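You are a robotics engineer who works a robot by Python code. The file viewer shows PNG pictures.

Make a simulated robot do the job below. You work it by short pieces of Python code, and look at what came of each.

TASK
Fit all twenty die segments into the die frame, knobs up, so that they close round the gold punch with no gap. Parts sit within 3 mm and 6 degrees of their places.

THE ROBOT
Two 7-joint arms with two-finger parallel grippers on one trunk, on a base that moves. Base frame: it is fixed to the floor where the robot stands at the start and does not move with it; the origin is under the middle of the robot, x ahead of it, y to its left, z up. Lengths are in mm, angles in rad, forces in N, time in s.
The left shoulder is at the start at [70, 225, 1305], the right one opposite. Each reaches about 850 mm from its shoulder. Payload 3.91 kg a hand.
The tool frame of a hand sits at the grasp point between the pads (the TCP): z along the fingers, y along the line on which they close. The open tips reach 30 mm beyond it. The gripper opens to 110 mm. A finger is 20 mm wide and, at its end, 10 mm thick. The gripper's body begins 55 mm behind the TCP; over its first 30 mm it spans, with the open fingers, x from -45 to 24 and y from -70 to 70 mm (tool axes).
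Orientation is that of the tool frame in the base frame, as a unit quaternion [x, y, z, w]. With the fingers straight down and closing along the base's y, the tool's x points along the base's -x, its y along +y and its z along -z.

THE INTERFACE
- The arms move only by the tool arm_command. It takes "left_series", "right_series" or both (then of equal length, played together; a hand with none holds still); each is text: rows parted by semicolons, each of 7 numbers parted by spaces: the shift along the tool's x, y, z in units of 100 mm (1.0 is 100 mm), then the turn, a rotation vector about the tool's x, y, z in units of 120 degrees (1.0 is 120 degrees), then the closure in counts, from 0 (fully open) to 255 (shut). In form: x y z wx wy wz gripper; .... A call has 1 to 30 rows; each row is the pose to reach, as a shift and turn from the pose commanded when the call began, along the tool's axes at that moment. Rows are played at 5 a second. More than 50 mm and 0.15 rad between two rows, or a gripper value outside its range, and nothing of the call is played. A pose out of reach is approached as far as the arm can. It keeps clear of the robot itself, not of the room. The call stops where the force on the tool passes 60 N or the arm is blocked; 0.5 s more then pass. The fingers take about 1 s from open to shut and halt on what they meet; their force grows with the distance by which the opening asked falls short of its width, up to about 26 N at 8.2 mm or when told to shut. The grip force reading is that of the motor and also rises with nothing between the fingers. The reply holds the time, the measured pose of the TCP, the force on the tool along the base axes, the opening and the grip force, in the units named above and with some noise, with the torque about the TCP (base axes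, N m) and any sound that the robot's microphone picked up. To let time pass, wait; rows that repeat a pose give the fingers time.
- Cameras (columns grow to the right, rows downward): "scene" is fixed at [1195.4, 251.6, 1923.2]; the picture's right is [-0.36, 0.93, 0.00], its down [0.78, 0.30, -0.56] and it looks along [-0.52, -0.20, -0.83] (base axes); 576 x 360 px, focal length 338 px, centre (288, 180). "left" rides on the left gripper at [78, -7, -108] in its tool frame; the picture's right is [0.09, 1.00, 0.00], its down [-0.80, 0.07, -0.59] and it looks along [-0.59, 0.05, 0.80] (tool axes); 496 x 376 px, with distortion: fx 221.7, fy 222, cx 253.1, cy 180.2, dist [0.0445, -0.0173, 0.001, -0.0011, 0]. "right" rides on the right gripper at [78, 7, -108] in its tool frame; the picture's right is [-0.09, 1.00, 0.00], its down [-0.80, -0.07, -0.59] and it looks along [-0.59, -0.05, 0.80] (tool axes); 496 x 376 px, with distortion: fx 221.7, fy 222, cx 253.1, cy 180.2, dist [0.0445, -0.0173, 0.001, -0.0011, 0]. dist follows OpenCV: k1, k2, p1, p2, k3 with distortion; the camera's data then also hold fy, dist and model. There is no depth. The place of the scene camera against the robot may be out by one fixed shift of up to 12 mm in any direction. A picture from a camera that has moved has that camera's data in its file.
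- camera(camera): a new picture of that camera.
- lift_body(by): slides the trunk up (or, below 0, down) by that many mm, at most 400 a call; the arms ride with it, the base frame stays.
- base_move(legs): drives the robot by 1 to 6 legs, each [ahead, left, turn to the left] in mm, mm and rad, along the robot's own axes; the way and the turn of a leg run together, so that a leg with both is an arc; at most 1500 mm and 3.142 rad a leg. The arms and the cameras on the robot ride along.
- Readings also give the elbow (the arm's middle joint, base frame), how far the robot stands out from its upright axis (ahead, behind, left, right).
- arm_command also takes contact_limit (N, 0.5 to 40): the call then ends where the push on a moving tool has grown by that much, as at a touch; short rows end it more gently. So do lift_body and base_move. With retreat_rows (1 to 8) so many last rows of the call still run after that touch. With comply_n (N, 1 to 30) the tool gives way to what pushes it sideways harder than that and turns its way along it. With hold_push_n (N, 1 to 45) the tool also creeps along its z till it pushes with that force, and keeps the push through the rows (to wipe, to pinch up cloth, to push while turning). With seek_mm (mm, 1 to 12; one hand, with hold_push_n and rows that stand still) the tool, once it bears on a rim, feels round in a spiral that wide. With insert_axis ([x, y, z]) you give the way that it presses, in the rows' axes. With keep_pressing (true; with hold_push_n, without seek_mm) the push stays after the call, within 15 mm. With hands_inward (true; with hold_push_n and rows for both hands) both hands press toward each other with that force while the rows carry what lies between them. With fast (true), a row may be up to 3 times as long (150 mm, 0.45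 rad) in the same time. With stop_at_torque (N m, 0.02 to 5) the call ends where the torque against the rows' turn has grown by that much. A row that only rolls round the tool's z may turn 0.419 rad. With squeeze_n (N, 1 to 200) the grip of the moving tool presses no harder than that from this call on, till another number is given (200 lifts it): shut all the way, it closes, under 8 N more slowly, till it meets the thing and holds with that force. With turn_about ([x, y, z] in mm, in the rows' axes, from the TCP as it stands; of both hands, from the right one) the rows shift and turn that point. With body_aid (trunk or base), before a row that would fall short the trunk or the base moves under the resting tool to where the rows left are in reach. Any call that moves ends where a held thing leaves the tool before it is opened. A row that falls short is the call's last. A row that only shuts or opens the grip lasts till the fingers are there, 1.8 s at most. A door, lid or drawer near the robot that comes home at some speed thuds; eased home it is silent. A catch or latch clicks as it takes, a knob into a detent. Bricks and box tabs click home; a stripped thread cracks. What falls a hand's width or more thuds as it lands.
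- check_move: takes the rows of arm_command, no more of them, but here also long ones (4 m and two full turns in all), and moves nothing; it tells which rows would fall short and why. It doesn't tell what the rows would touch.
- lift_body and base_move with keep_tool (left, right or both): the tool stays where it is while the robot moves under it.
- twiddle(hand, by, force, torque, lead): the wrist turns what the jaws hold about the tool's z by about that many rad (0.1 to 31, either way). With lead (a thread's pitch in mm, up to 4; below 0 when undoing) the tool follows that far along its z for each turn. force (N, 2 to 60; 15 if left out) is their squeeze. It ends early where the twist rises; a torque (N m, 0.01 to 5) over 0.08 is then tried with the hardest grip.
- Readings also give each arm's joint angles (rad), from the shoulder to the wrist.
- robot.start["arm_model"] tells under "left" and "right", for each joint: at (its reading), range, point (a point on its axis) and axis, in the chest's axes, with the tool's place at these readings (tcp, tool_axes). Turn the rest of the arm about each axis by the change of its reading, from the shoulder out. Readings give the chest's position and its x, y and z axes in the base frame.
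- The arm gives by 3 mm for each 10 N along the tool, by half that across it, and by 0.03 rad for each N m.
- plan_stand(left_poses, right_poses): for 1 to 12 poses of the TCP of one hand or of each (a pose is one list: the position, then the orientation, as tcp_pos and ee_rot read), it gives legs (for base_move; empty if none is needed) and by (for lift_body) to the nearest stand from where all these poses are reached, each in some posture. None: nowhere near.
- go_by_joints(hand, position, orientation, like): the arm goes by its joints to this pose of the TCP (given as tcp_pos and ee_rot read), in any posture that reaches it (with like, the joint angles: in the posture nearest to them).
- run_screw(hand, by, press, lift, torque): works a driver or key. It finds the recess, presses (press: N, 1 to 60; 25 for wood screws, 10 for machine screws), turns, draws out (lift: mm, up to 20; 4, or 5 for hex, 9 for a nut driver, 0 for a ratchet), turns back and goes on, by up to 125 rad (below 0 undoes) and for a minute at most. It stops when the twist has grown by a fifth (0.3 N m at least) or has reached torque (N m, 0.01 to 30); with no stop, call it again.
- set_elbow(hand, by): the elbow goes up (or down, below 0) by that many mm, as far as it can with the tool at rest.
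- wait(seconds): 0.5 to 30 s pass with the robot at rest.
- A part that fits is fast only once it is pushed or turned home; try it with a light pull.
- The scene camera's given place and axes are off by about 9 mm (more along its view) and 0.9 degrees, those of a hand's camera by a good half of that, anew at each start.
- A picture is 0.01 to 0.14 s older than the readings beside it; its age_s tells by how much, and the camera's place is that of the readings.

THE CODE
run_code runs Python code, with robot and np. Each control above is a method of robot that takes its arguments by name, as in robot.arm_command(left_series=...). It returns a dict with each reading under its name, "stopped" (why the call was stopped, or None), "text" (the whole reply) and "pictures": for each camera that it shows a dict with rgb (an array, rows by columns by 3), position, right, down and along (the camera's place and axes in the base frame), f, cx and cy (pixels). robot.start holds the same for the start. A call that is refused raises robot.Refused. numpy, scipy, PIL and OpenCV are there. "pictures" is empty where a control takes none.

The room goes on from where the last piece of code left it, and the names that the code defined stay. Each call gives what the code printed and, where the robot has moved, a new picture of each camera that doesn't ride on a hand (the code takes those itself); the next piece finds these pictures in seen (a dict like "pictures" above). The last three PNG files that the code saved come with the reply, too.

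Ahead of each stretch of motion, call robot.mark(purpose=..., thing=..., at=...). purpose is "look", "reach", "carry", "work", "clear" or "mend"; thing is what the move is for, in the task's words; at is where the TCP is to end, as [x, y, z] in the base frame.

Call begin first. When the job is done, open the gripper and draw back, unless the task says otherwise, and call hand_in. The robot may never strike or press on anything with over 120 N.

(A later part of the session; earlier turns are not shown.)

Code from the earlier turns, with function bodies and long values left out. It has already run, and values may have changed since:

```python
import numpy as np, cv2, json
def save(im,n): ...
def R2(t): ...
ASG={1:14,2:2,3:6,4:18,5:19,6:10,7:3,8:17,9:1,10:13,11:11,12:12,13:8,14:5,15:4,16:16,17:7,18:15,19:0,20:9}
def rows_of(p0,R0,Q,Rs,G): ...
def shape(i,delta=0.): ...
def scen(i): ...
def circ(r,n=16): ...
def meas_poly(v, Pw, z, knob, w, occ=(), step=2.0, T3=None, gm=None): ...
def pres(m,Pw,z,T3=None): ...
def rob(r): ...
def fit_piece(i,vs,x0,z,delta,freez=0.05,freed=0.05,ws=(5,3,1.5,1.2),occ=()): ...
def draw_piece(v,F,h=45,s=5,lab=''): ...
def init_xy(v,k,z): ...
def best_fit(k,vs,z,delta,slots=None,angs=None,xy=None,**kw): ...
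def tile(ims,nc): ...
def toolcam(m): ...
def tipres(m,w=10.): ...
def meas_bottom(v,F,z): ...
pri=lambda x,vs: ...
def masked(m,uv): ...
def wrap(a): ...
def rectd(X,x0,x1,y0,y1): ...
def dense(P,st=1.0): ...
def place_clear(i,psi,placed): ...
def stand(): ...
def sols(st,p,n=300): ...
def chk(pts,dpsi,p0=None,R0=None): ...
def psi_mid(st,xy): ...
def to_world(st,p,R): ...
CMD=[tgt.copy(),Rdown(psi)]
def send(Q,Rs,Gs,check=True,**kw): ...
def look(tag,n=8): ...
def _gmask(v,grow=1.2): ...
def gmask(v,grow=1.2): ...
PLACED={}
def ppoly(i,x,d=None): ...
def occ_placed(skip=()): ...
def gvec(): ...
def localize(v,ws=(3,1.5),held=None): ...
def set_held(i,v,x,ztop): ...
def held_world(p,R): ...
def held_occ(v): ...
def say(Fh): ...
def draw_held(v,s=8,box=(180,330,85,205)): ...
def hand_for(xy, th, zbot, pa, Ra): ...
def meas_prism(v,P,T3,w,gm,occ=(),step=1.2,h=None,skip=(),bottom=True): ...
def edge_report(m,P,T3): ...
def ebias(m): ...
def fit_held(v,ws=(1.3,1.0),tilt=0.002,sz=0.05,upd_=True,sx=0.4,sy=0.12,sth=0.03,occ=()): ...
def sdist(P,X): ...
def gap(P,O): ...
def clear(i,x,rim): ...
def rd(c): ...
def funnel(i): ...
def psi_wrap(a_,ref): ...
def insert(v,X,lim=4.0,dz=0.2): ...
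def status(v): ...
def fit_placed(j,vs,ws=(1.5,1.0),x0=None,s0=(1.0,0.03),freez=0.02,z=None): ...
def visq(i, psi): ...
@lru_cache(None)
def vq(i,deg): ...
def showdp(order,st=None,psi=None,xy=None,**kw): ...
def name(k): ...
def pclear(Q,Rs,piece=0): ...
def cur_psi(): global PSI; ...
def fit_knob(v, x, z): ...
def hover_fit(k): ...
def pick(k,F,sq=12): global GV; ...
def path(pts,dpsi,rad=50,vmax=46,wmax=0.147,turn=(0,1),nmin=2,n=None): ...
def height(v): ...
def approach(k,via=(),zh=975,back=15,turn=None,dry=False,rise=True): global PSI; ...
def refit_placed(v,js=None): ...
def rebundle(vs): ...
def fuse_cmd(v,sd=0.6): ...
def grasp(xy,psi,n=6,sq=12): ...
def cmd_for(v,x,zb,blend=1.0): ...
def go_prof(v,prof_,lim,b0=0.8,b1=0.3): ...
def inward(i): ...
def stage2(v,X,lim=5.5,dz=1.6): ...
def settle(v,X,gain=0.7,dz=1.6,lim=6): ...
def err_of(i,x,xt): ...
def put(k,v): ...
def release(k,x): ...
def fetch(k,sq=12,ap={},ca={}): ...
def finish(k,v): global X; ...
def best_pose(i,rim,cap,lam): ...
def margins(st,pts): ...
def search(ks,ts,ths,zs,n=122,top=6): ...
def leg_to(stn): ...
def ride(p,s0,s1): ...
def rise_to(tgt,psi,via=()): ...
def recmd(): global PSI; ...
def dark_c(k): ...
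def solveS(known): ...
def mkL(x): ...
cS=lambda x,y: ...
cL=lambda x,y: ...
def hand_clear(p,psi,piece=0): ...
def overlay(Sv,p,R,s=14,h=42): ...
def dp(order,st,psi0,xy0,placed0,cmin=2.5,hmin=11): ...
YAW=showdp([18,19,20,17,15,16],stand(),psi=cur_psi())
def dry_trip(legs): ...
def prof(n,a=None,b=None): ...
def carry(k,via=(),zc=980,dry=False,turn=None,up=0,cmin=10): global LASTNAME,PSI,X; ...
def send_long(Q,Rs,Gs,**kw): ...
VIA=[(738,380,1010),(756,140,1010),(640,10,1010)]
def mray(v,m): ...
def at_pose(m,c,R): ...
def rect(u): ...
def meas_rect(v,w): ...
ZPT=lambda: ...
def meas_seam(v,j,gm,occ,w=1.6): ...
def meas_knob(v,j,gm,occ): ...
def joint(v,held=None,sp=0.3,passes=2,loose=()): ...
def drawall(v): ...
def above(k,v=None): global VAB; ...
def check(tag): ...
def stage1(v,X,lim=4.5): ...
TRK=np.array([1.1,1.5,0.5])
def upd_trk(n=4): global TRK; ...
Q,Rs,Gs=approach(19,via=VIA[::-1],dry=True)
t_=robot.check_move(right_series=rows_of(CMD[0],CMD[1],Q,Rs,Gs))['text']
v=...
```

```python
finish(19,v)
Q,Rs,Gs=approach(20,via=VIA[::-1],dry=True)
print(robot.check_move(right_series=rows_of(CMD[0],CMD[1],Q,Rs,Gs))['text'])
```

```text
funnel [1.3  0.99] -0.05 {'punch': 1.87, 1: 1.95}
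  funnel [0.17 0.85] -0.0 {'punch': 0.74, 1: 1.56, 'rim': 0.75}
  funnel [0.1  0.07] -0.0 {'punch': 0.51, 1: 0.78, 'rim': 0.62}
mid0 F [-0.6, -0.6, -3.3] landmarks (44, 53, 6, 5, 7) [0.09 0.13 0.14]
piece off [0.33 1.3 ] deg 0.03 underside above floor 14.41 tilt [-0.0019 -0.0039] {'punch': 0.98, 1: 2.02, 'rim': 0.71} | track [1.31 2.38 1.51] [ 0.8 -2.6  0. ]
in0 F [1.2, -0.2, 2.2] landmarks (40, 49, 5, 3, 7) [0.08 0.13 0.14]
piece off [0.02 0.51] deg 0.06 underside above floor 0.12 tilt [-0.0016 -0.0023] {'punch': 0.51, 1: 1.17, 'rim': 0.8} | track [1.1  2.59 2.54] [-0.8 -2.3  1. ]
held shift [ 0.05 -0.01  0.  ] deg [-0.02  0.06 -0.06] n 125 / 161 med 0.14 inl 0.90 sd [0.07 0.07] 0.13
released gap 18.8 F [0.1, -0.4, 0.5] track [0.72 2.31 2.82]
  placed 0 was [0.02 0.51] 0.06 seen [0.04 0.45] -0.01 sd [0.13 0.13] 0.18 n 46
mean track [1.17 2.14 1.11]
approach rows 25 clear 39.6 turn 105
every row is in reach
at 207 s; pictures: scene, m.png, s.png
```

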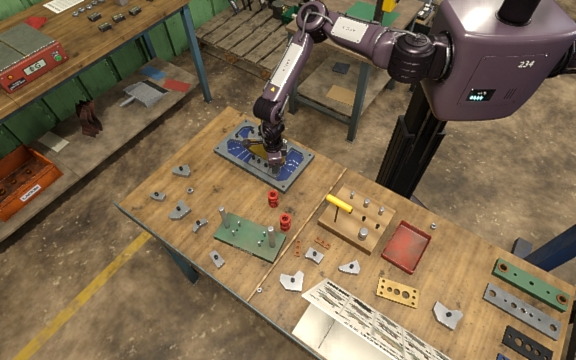

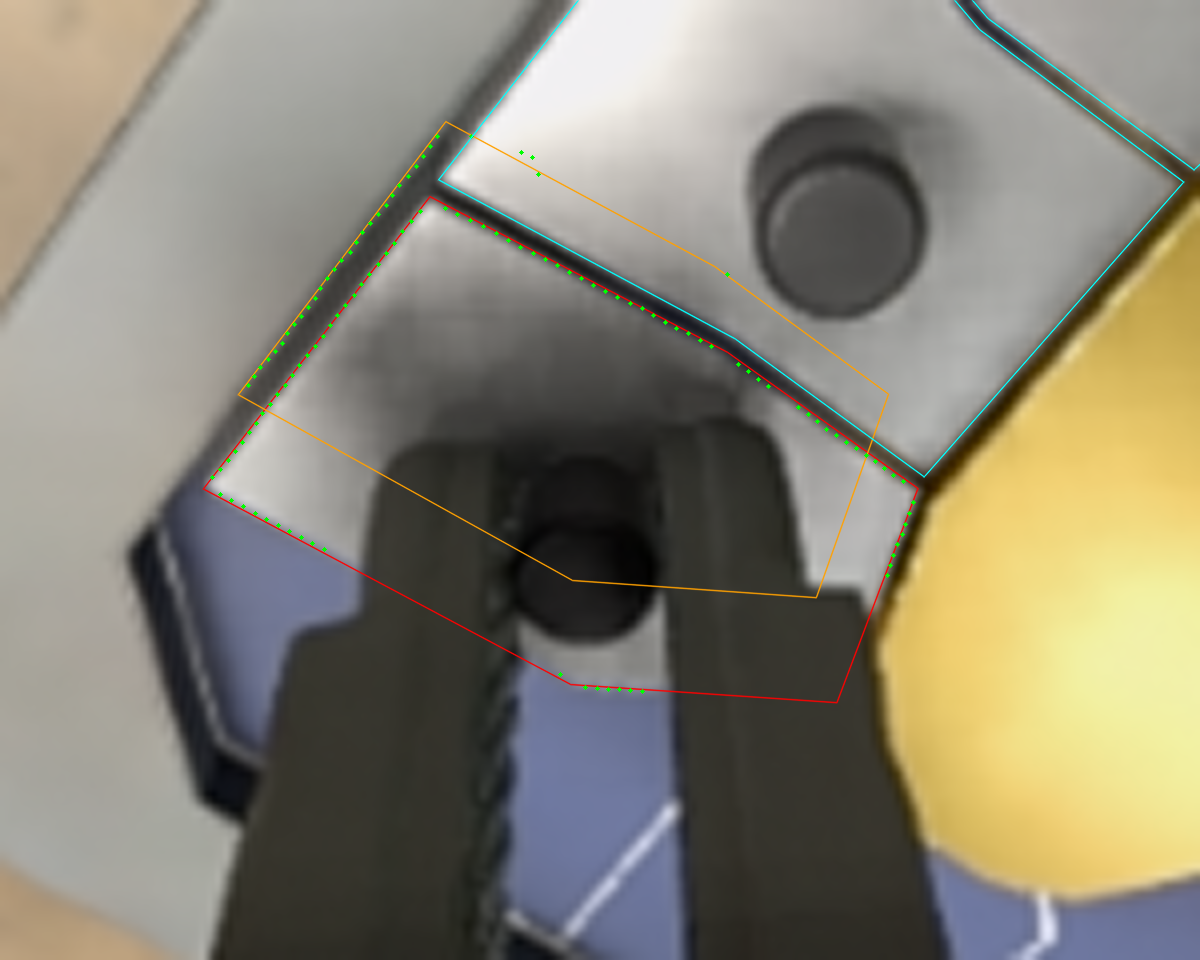

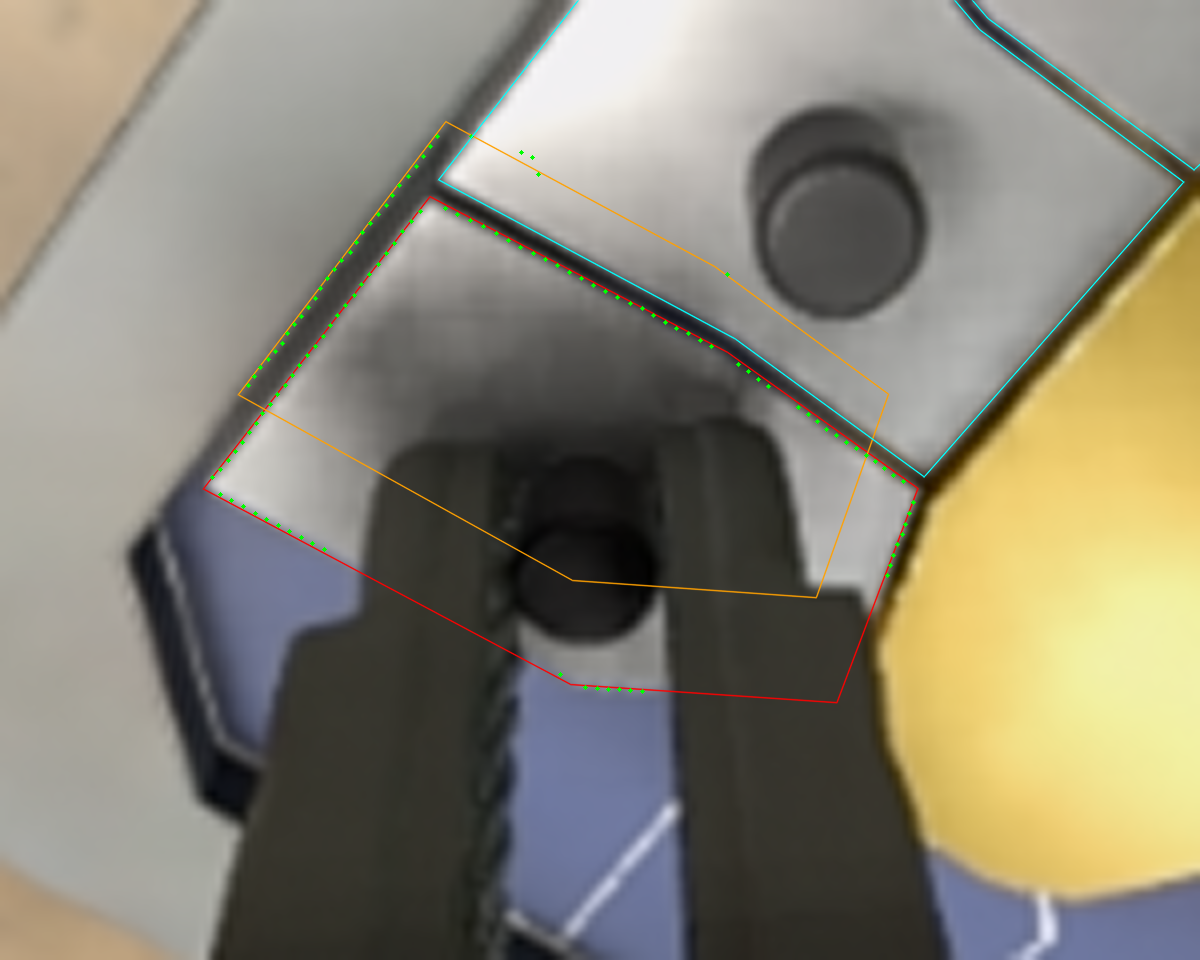

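```python
v=fetch(20,sq=15,ap=dict(via=VIA[::-1]),ca=dict(via=VIA))
```

```text
approach rows 25 clear 39.6 turn 105
t 213.4 stopped None tcp [812.8 574.2 977.7] psi -135.1 lean [ 0.0004 -0.0063] F [-0.7, -1.2, 0.4] gap 24.5 gf 0.1 q [ 1.5   0.26 -1.92  1.05 -1.23  0.11 -1.13] chest z 1365.6
hover fit 20 [823.8 583.5] moved [0.9 0.7] turn -89.8 inset 0.39 inl 0.91 (flipped 0.03) n 108 knob [0.03 0.  ] 19 loc None
t 216.4 stopped None tcp [822.5 583.  914.3] psi -135.1 lean [ 0.0015 -0.0037] F [-0.1, -1.2, 0.3] gap 12.6 gf 14.0 q [ 1.38  0.13 -1.98  0.79 -1.12  0.15 -1.22] chest z 1365.6
held shift [0.09 0.04 0.  ] deg [ 0.03 -0.    0.14] n 143 / 144 med 0.10 inl 0.94 sd [0.09 0.06] 0.12
e0b n22 f0.32 -0.27(0.06) s49 | e0t n22 f0.32 -0.17(0.07) s89 | e1b n21 f0.23 -0.07(0.11) s37 | e1t n21 f0.23 -0.19(0.05) s124 | e3t n12 f-0.31 -0.24(0.25) s23 | e4t n1 f-0.71 +0.16(0.00) s41 | e5t n16 f-0.35 -0.06(0.08) s36 | e6t n16 f-0.60 -0.04(0.05) s70 | e7t n12 f-0.25 +0.08(0.05) s93
in hand [ 0.52  0.19 37.88] before [ 0.43  0.32 37.87] loc None track [0.58 2.23 1.73]
  funnel [-2.13 -2.18] -0.05 {'punch': 3.39, 8: 1.58, 10: 1.56}
  funnel [ 0.03 -0.28] 0.0 {'punch': 0.53, 8: 0.82, 10: 0.47, 'rim': 0.44}
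  funnel [ 0.01 -0.18] -0.0 {'punch': 0.5, 8: 0.89, 10: 0.37, 'rim': 0.53}
carry rows 27 turn -90 clear 18.2 knobs 10.5 fingers 8.1
t 222.7 stopped None tcp [ 372.5 -257.4  956.1] psi 135.2 lean [ 0.0037 -0.0015] F [0.6, -0.5, -6.1] gap 12.5 gf 13.7 q [ 1.54  2.35 -2.25  1.02 -0.95  0.37 -1.61] chest z 1369.3
landmarks (164, 50, 7, 4, 5) sd [0.1  0.08 0.15] d [-0.09  0.38 -0.39]
  placed 2 [-0.12 -0.61] 0.09 -> [-0.38 -0.29] 0.16 [0.11 0.21]
  placed 8 [0.59 0.16] -0.05 -> [ 0.76 -0.03] 0.21 [0.08 0.15]
  placed 10 [ 0.2  -0.36] 0.1 -> [ 0.21 -0.26] 0.13 [0.3  0.24]
held shift [0.05 0.05 0.02] deg [ 0.   -0.01  0.33] n 144 / 145 med 0.12 inl 0.91 sd [0.06 0.08] 0.12
e0b n22 f0.32 -0.19(0.04) s57 | e0t n22 f0.32 -0.11(0.11) s104 | e1b n21 f0.23 -0.22(0.08) s75 | e1t n21 f0.23 -0.16(0.05) s87 | e3t n12 f-0.31 -0.24(0.08) s130 | e4t n1 f-0.71 +0.05(0.00) s82 | e5t n17 f-0.35 -0.09(0.06) s92 | e6t n16 f-0.60 +0.04(0.36) s17 | e7t n12 f-0.25 -0.21(0.10) s61
piece off [-1.72 -3.54] deg 0.50 underside above floor 28.42 tilt [-0.0085  0.0018] {'punch': 3.74, 8: 0.86, 10: 2.78, 'rim': -3.33} | track [1.44 0.98 1.96] [-3.4 -3.4  3.7]
at 223 s; pictures: scene, h.png, g.png, m.png
```

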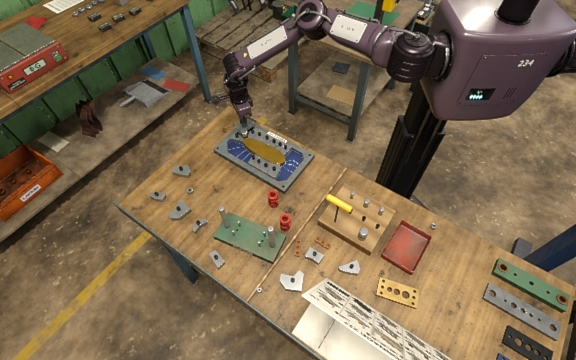

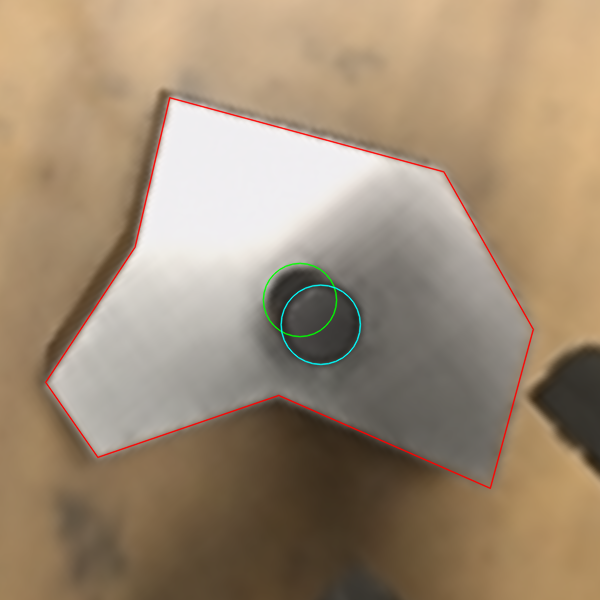

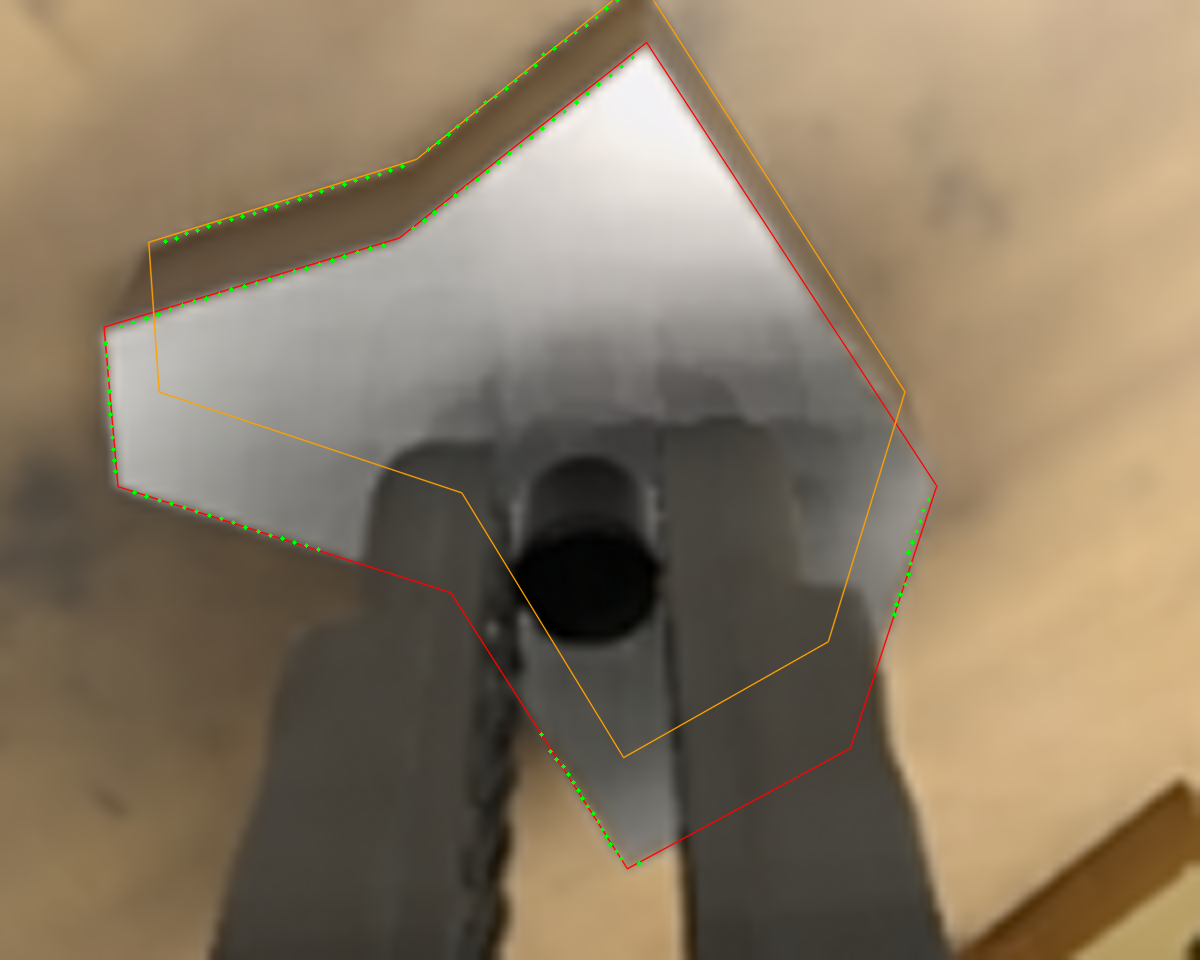

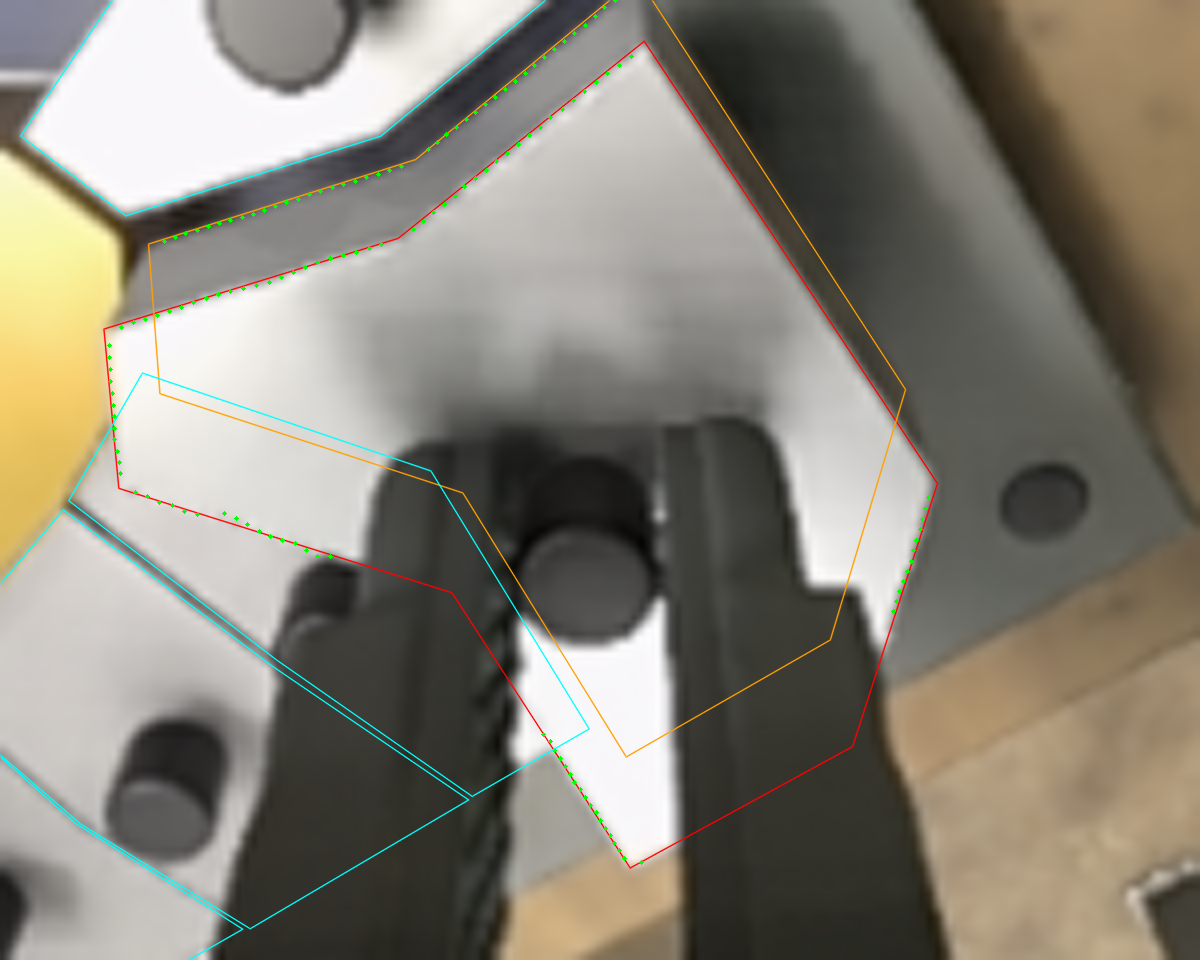

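```python
X=funnel(9); r=stage1(v,X); print(r['stopped']); v,x=check('mid9'); save(draw_held(v),'m.png')
```

```text
funnel [-1.78 -2.04] 0.13 {'punch': 3.0, 8: 1.62, 10: 1.6}
  funnel [-0.   -0.24] 0.0 {'punch': 0.54, 8: 1.03, 10: 0.5, 'rim': 0.47}
  funnel [-0.   -0.16] 0.0 {'punch': 0.49, 8: 1.08, 10: 0.42, 'rim': 0.55}
None
mid9 F [-0.5, 0.3, -5.3] landmarks (148, 43, 6, 1, 5) [0.08 0.09 0.14]
piece off [0.31 0.04] deg -0.06 underside above floor 12.93 tilt [-0.0061  0.0014] {'punch': 0.12, 8: 0.88, 10: 0.17, 'rim': 0.79} | track [1.63 2.17 0.71] [-3.  -0.9  2.7]
at 225 s; pictures: scene, m.png
```

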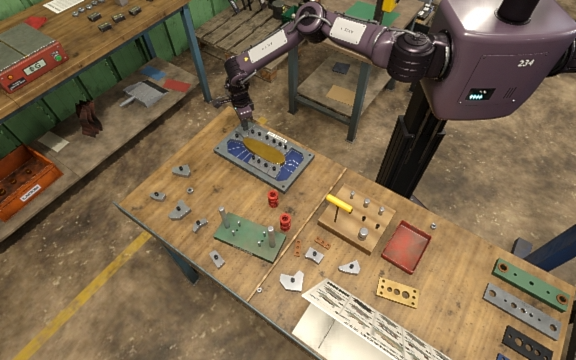

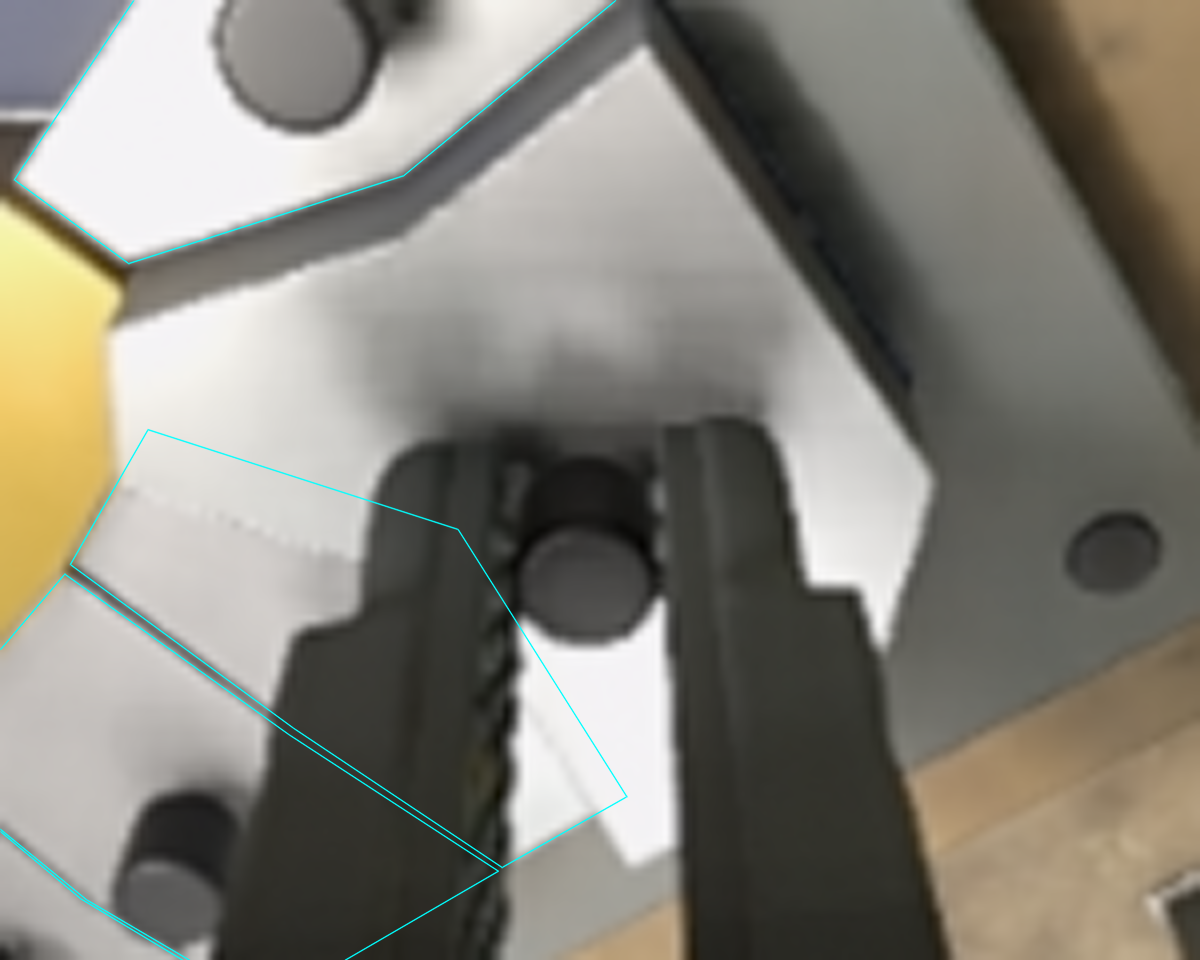

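```python
def finish2(k,v):
    i=ASG[k]; r=stage2(v,X); print('stop',r['stopped']); v,x=check('in%d'%i); save(draw_held(v),'s.png')
    assert height(v)<1.5,'not seated'
    if err_of(i,x,X[2])>0.75: settle(v,X); v,x=check('set%d'%i)
    assert err_of(i,x,np.r_[scen(i),0])<1.5
    Fq=fit_held(v,upd_=False,sx=0.2,sy=0.1,sth=0.008); say(Fq); save(draw_held(v),'s.png'); release(k,x); upd_trk(); return v
v=finish2(20,v)
Q,Rs,Gs=approach(17,via=[(640,10,1010),(756,140,1010)],dry=True)
print(robot.check_move(right_series=rows_of(CMD[0],CMD[1],Q,Rs,Gs))['text'])
```

```text
stop None
in9 F [-2.0, -1.9, -1.7] landmarks (140, 33, 5, 1, 4) [0.07 0.09 0.14]
piece off [0.16 0.3 ] deg -0.11 underside above floor -0.23 tilt [-0.0076  0.001 ] {'punch': 0.1, 8: 1.12, 10: -0.04, 'rim': 0.77} | track [1.46 2.59 2.32] [-2.5 -2.4  0.7]
held shift [0.05 0.04 0.01] deg [-0.   -0.01  0.16] n 106 / 145 med 0.18 inl 0.88 sd [0.06 0.08] 0.13
released gap 22.9 F [-0.4, -0.6, 0.5] track [1.15 3.38 2.69]
mean track [1.39 2.14 1.76]
approach rows 23 clear 21.3 turn 81
every row is in reach
at 229 s; pictures: scene, s.png
```

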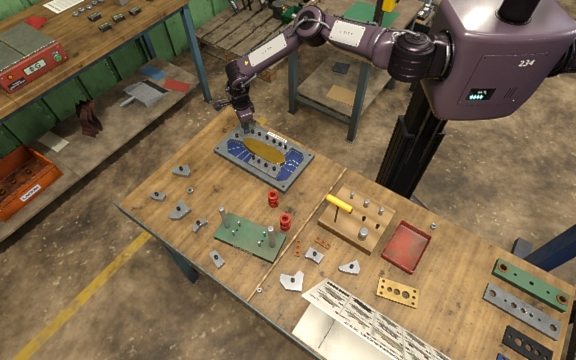

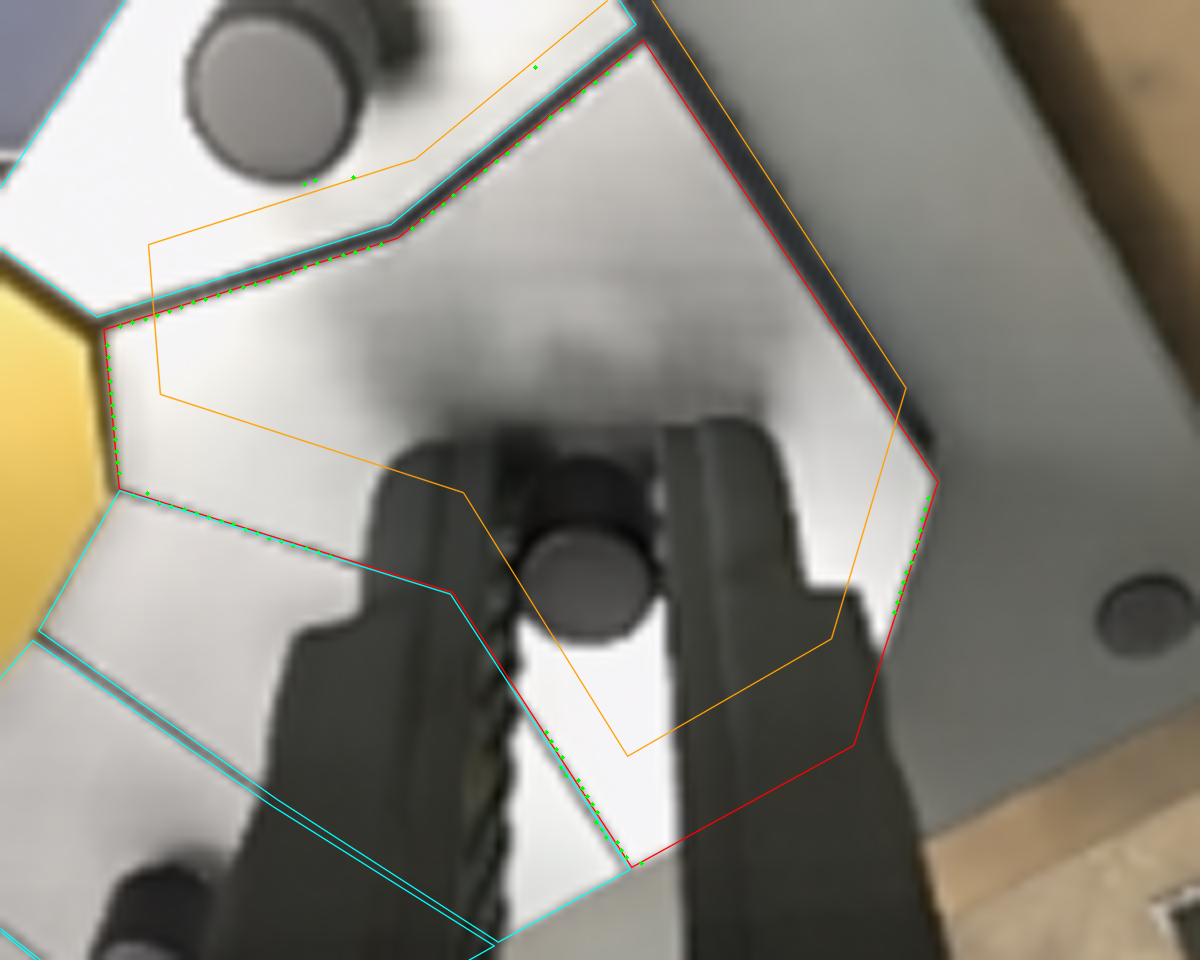

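```python
V2=[(756,140,1010),(640,10,1010)]
v=fetch(17,ap=dict(via=V2[::-1]),ca=dict(via=V2))
```

```text
approach rows 23 clear 21.3 turn 81
t 233.7 stopped None tcp [767.  282.2 975.5] psi -144.4 lean [-0.0006  0.0019] F [-0.6, -0.3, -0.4] gap 24.9 gf 0.1 q [ 1.34  1.22 -1.72  1.75 -1.22 -0.14 -1.28] chest z 1370.2
hover fit 17 [779.2 288.3] moved [-0.5 -0.4] turn 175.8 inset 0.47 inl 1.00 (flipped 0.06) n 81 knob [ 0.05 -0.01] 19 loc None
t 237.3 stopped None tcp [778.6 288.  914.5] psi -144.1 lean [0.0013 0.0025] F [1.0, 0.0, -0.6] gap 12.7 gf 13.0 q [ 1.23  1.11 -1.75  1.58 -1.08 -0.16 -1.35] chest z 1370.1
held shift [-0.22 -0.   -0.01] deg [-0.03  0.03  0.32] n 148 / 148 med 0.19 inl 0.91 sd [0.07 0.07] 0.16
e0t n8 f-0.63 +0.23(0.10) s40 | e2t n14 f-0.22 -0.03(0.09) s33 | e3b n14 f0.17 -0.06(0.03) s39 | e3t n14 f0.17 +0.02(0.04) s43 | e4b n23 f0.40 -0.37(0.08) s41 | e4t n23 f0.40 -0.04(0.15) s68 | e5b n24 f0.36 -0.30(0.06) s29 | e5t n20 f0.36 -0.27(0.27) s17 | e6t n8 f-0.14 +0.33(0.05) s40
in hand [-0.27  0.15 37.64] before [-0.05  0.14 37.65] loc None track [1.34 2.22 1.51]
  funnel [ 2.06 -0.42] 0.21 {'punch': 1.94, 8: 1.83}
  funnel [0.93 0.44] 0.0 {'punch': 0.62, 8: 0.72, 'rim': 0.6}
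  funnel [0.36 0.05] 0.2 {'punch': 0.52, 8: 0.19, 'rim': 0.52}
carry rows 29 turn -184 clear 19.7 knobs 5.9 fingers 7.3
t 243.9 stopped None tcp [ 448.2 -274.1  953.1] psi 31.8 lean [ 0.0049 -0.0028] F [-0.7, 0.6, -2.2] gap 12.7 gf 13.0 q [ 1.7   2.16 -2.29  0.8  -1.05  0.35  0.18] chest z 1371.8
landmarks (35, 59, 7, 5, 9) sd [0.13 0.11 0.14] d [-0.32  1.39  0.21]
  placed 8 [ 0.76 -0.03] 0.21 -> [ 0.77 -0.15] 0.46 [0.12 0.12]
  placed 10 [ 0.21 -0.26] 0.13 -> [0.14 0.16] 0.02 [0.11 0.15]
held shift [-0.13  0.06 -0.  ] deg [-0.03  0.02  0.12] n 143 / 147 med 0.17 inl 0.83 sd [0.07 0.07] 0.16
e0t n8 f-0.63 +0.26(0.14) s103 | e2t n13 f-0.22 -0.29(0.12) s68 | e3b n13 f0.17 +0.13(0.09) s37 | e3t n14 f0.17 -0.18(0.09) s135 | e4b n23 f0.40 -0.18(0.05) s43 | e4t n23 f0.40 -0.17(0.23) s98 | e5b n21 f0.36 -0.31(0.25) s31 | e5t n20 f0.36 -0.18(0.11) s105 | e6t n8 f-0.14 +0.14(0.07) s93
piece off [ 2.6  -0.46] deg 0.48 underside above floor 26.10 tilt [-0.0047  0.0027] {'punch': 2.22, 8: 2.32, 'rim': -1.11} | track [1.71 2.14 0.27] [-4.4 -3.9  2.7]
at 244 s; pictures: scene, h.png, g.png, m.png
```

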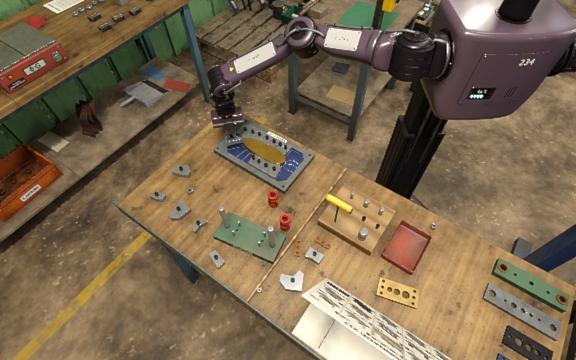

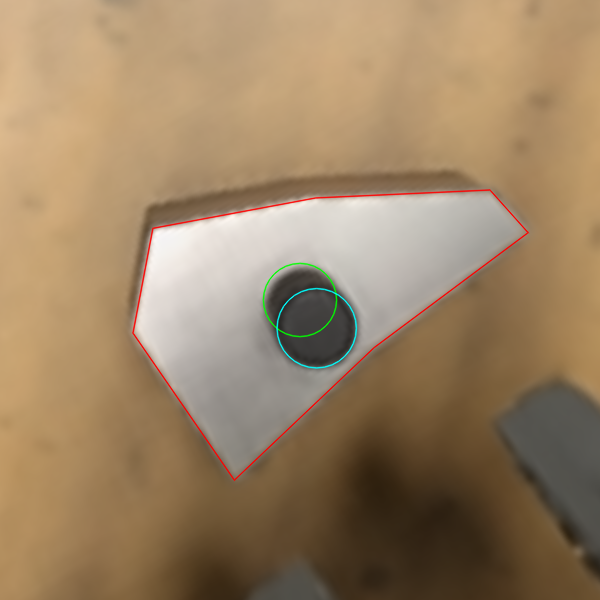

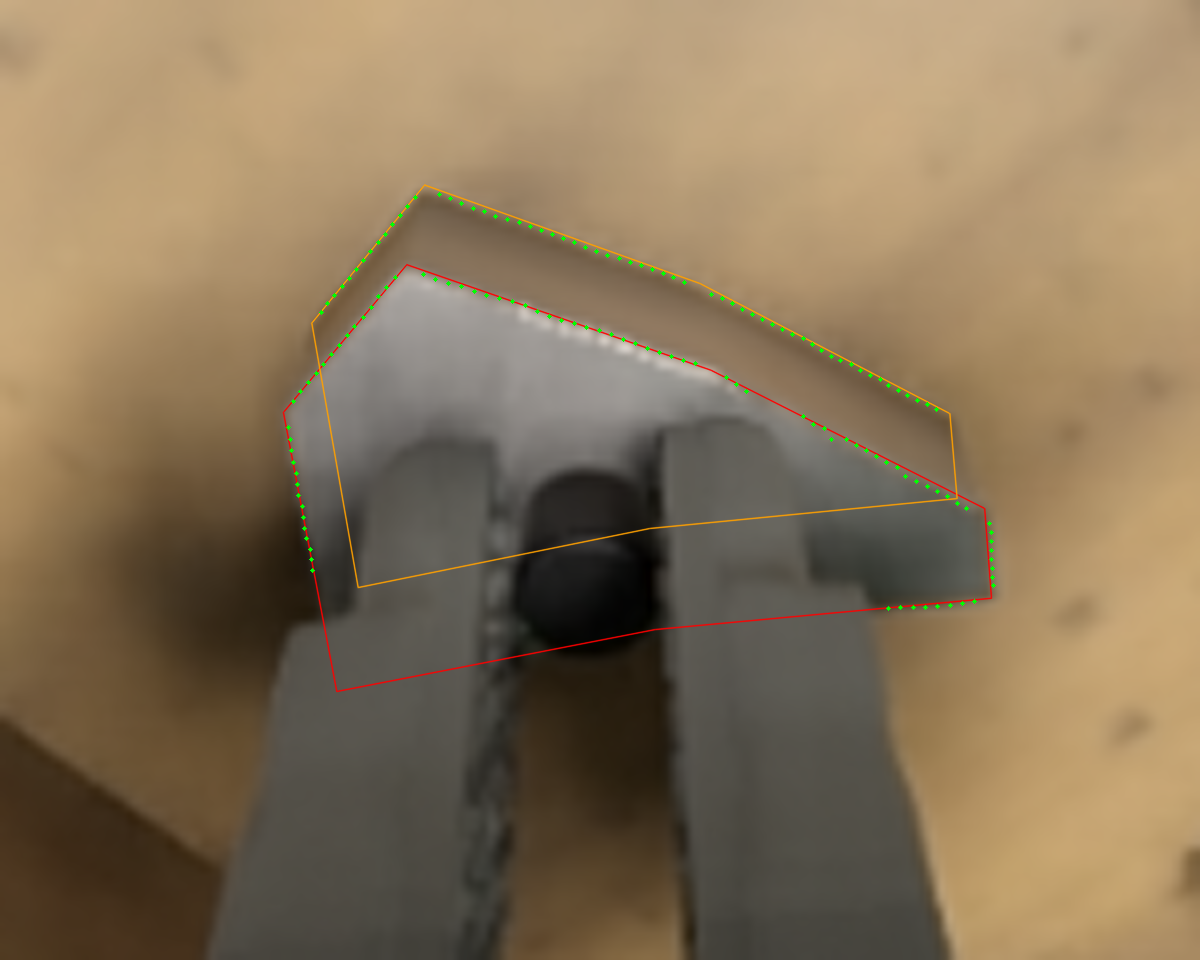

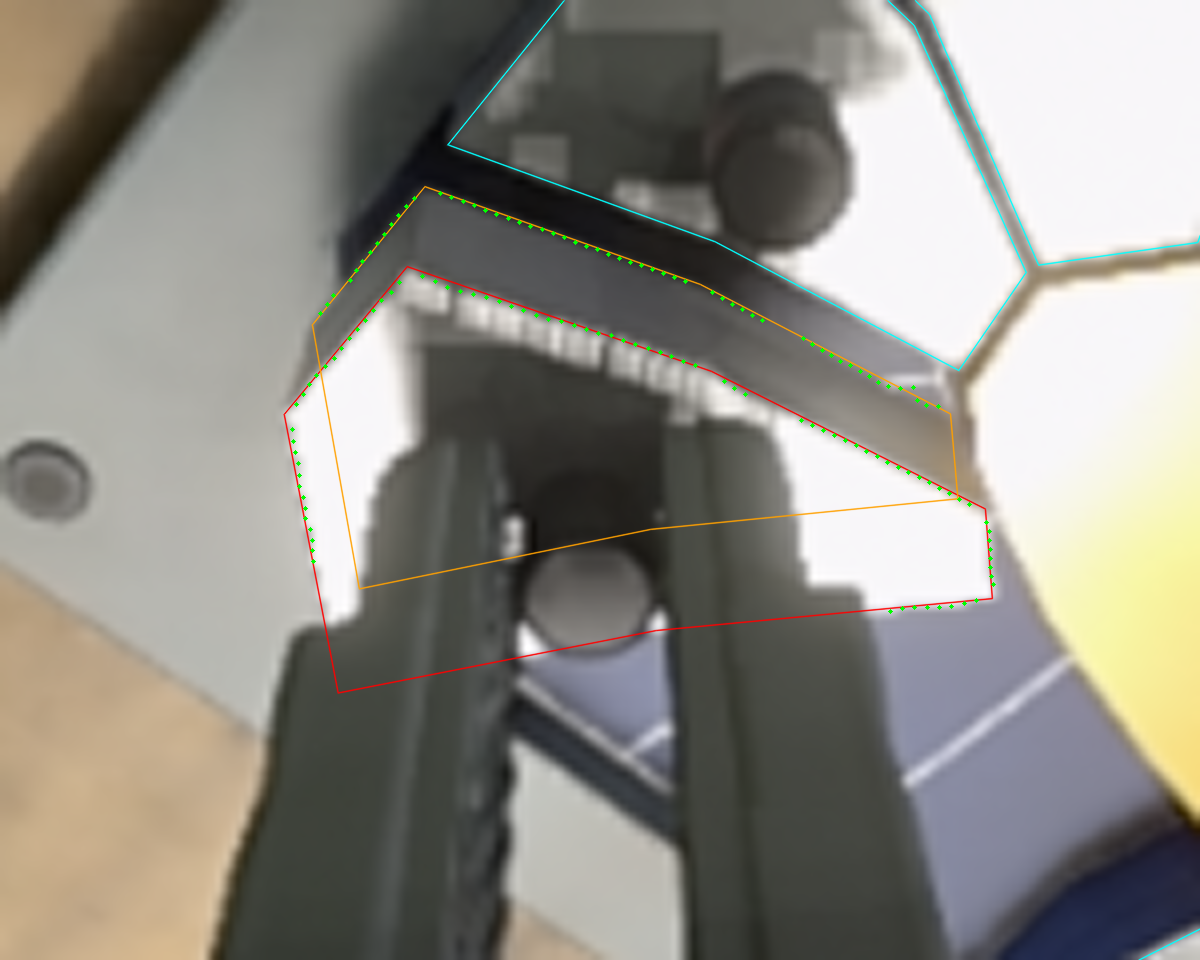

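```python
finish(17,v); TRK[2]=0.9
Q,Rs,Gs=approach(15,via=[(640,10,1010)],dry=True)
print(robot.check_move(right_series=rows_of(CMD[0],CMD[1],Q,Rs,Gs))['text'])
Q,Rs,Gs=approach(15,via=[(660,40,1010)],dry=True)
print(robot.check_move(right_series=rows_of(CMD[0],CMD[1],Q,Rs,Gs))['text'])
```

```text
funnel [ 2.1  -0.47] 0.46 {'punch': 1.92, 8: 1.82}
  funnel [1.02 0.5 ] -0.0 {'punch': 0.63, 8: 0.69, 'rim': 0.61}
  funnel [0.4  0.06] 0.26 {'punch': 0.52, 8: 0.12, 'rim': 0.5}
mid7 F [-0.7, 0.4, -2.3] landmarks (30, 51, 6, 5, 7) [0.13 0.11 0.13]
piece off [1.31 0.71] deg -0.02 underside above floor 13.31 tilt [-0.0035  0.0017] {'punch': 0.64, 8: 1.0, 'rim': 0.64} | track [1.79 2.32 1.28] [-3.4 -2.7  2.3]
in7 F [1.1, -0.9, 2.5] landmarks (31, 44, 6, 4, 6) [0.12 0.11 0.13]
piece off [0.77 0.25] deg -0.02 underside above floor -0.28 tilt [-0.0029  0.0015] {'punch': 0.68, 8: 0.41, 'rim': 0.51} | track [1.95 2.39 2.89] [-3.2 -2.2 -2.5]
held shift [0.12 0.11 0.  ] deg [ 0.01  0.   -0.1 ] n 101 / 147 med 0.20 inl 0.77 sd [0.08 0.07] 0.17
released gap 18.8 F [-0.4, -0.5, 1.0] track [2.   2.52 3.03]
  placed 7 was [0.77 0.25] -0.02 seen [0.52 0.51] -0.5 sd [0.16 0.11] 0.28 n 25
mean track [1.66 2.1  1.57]
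approach rows 20 clear 18.9 turn 5
every row is in reach
approach rows 20 clear 20.0 turn 5
every row is in reach
at 249 s; pictures: scene, m.png, s.png
```

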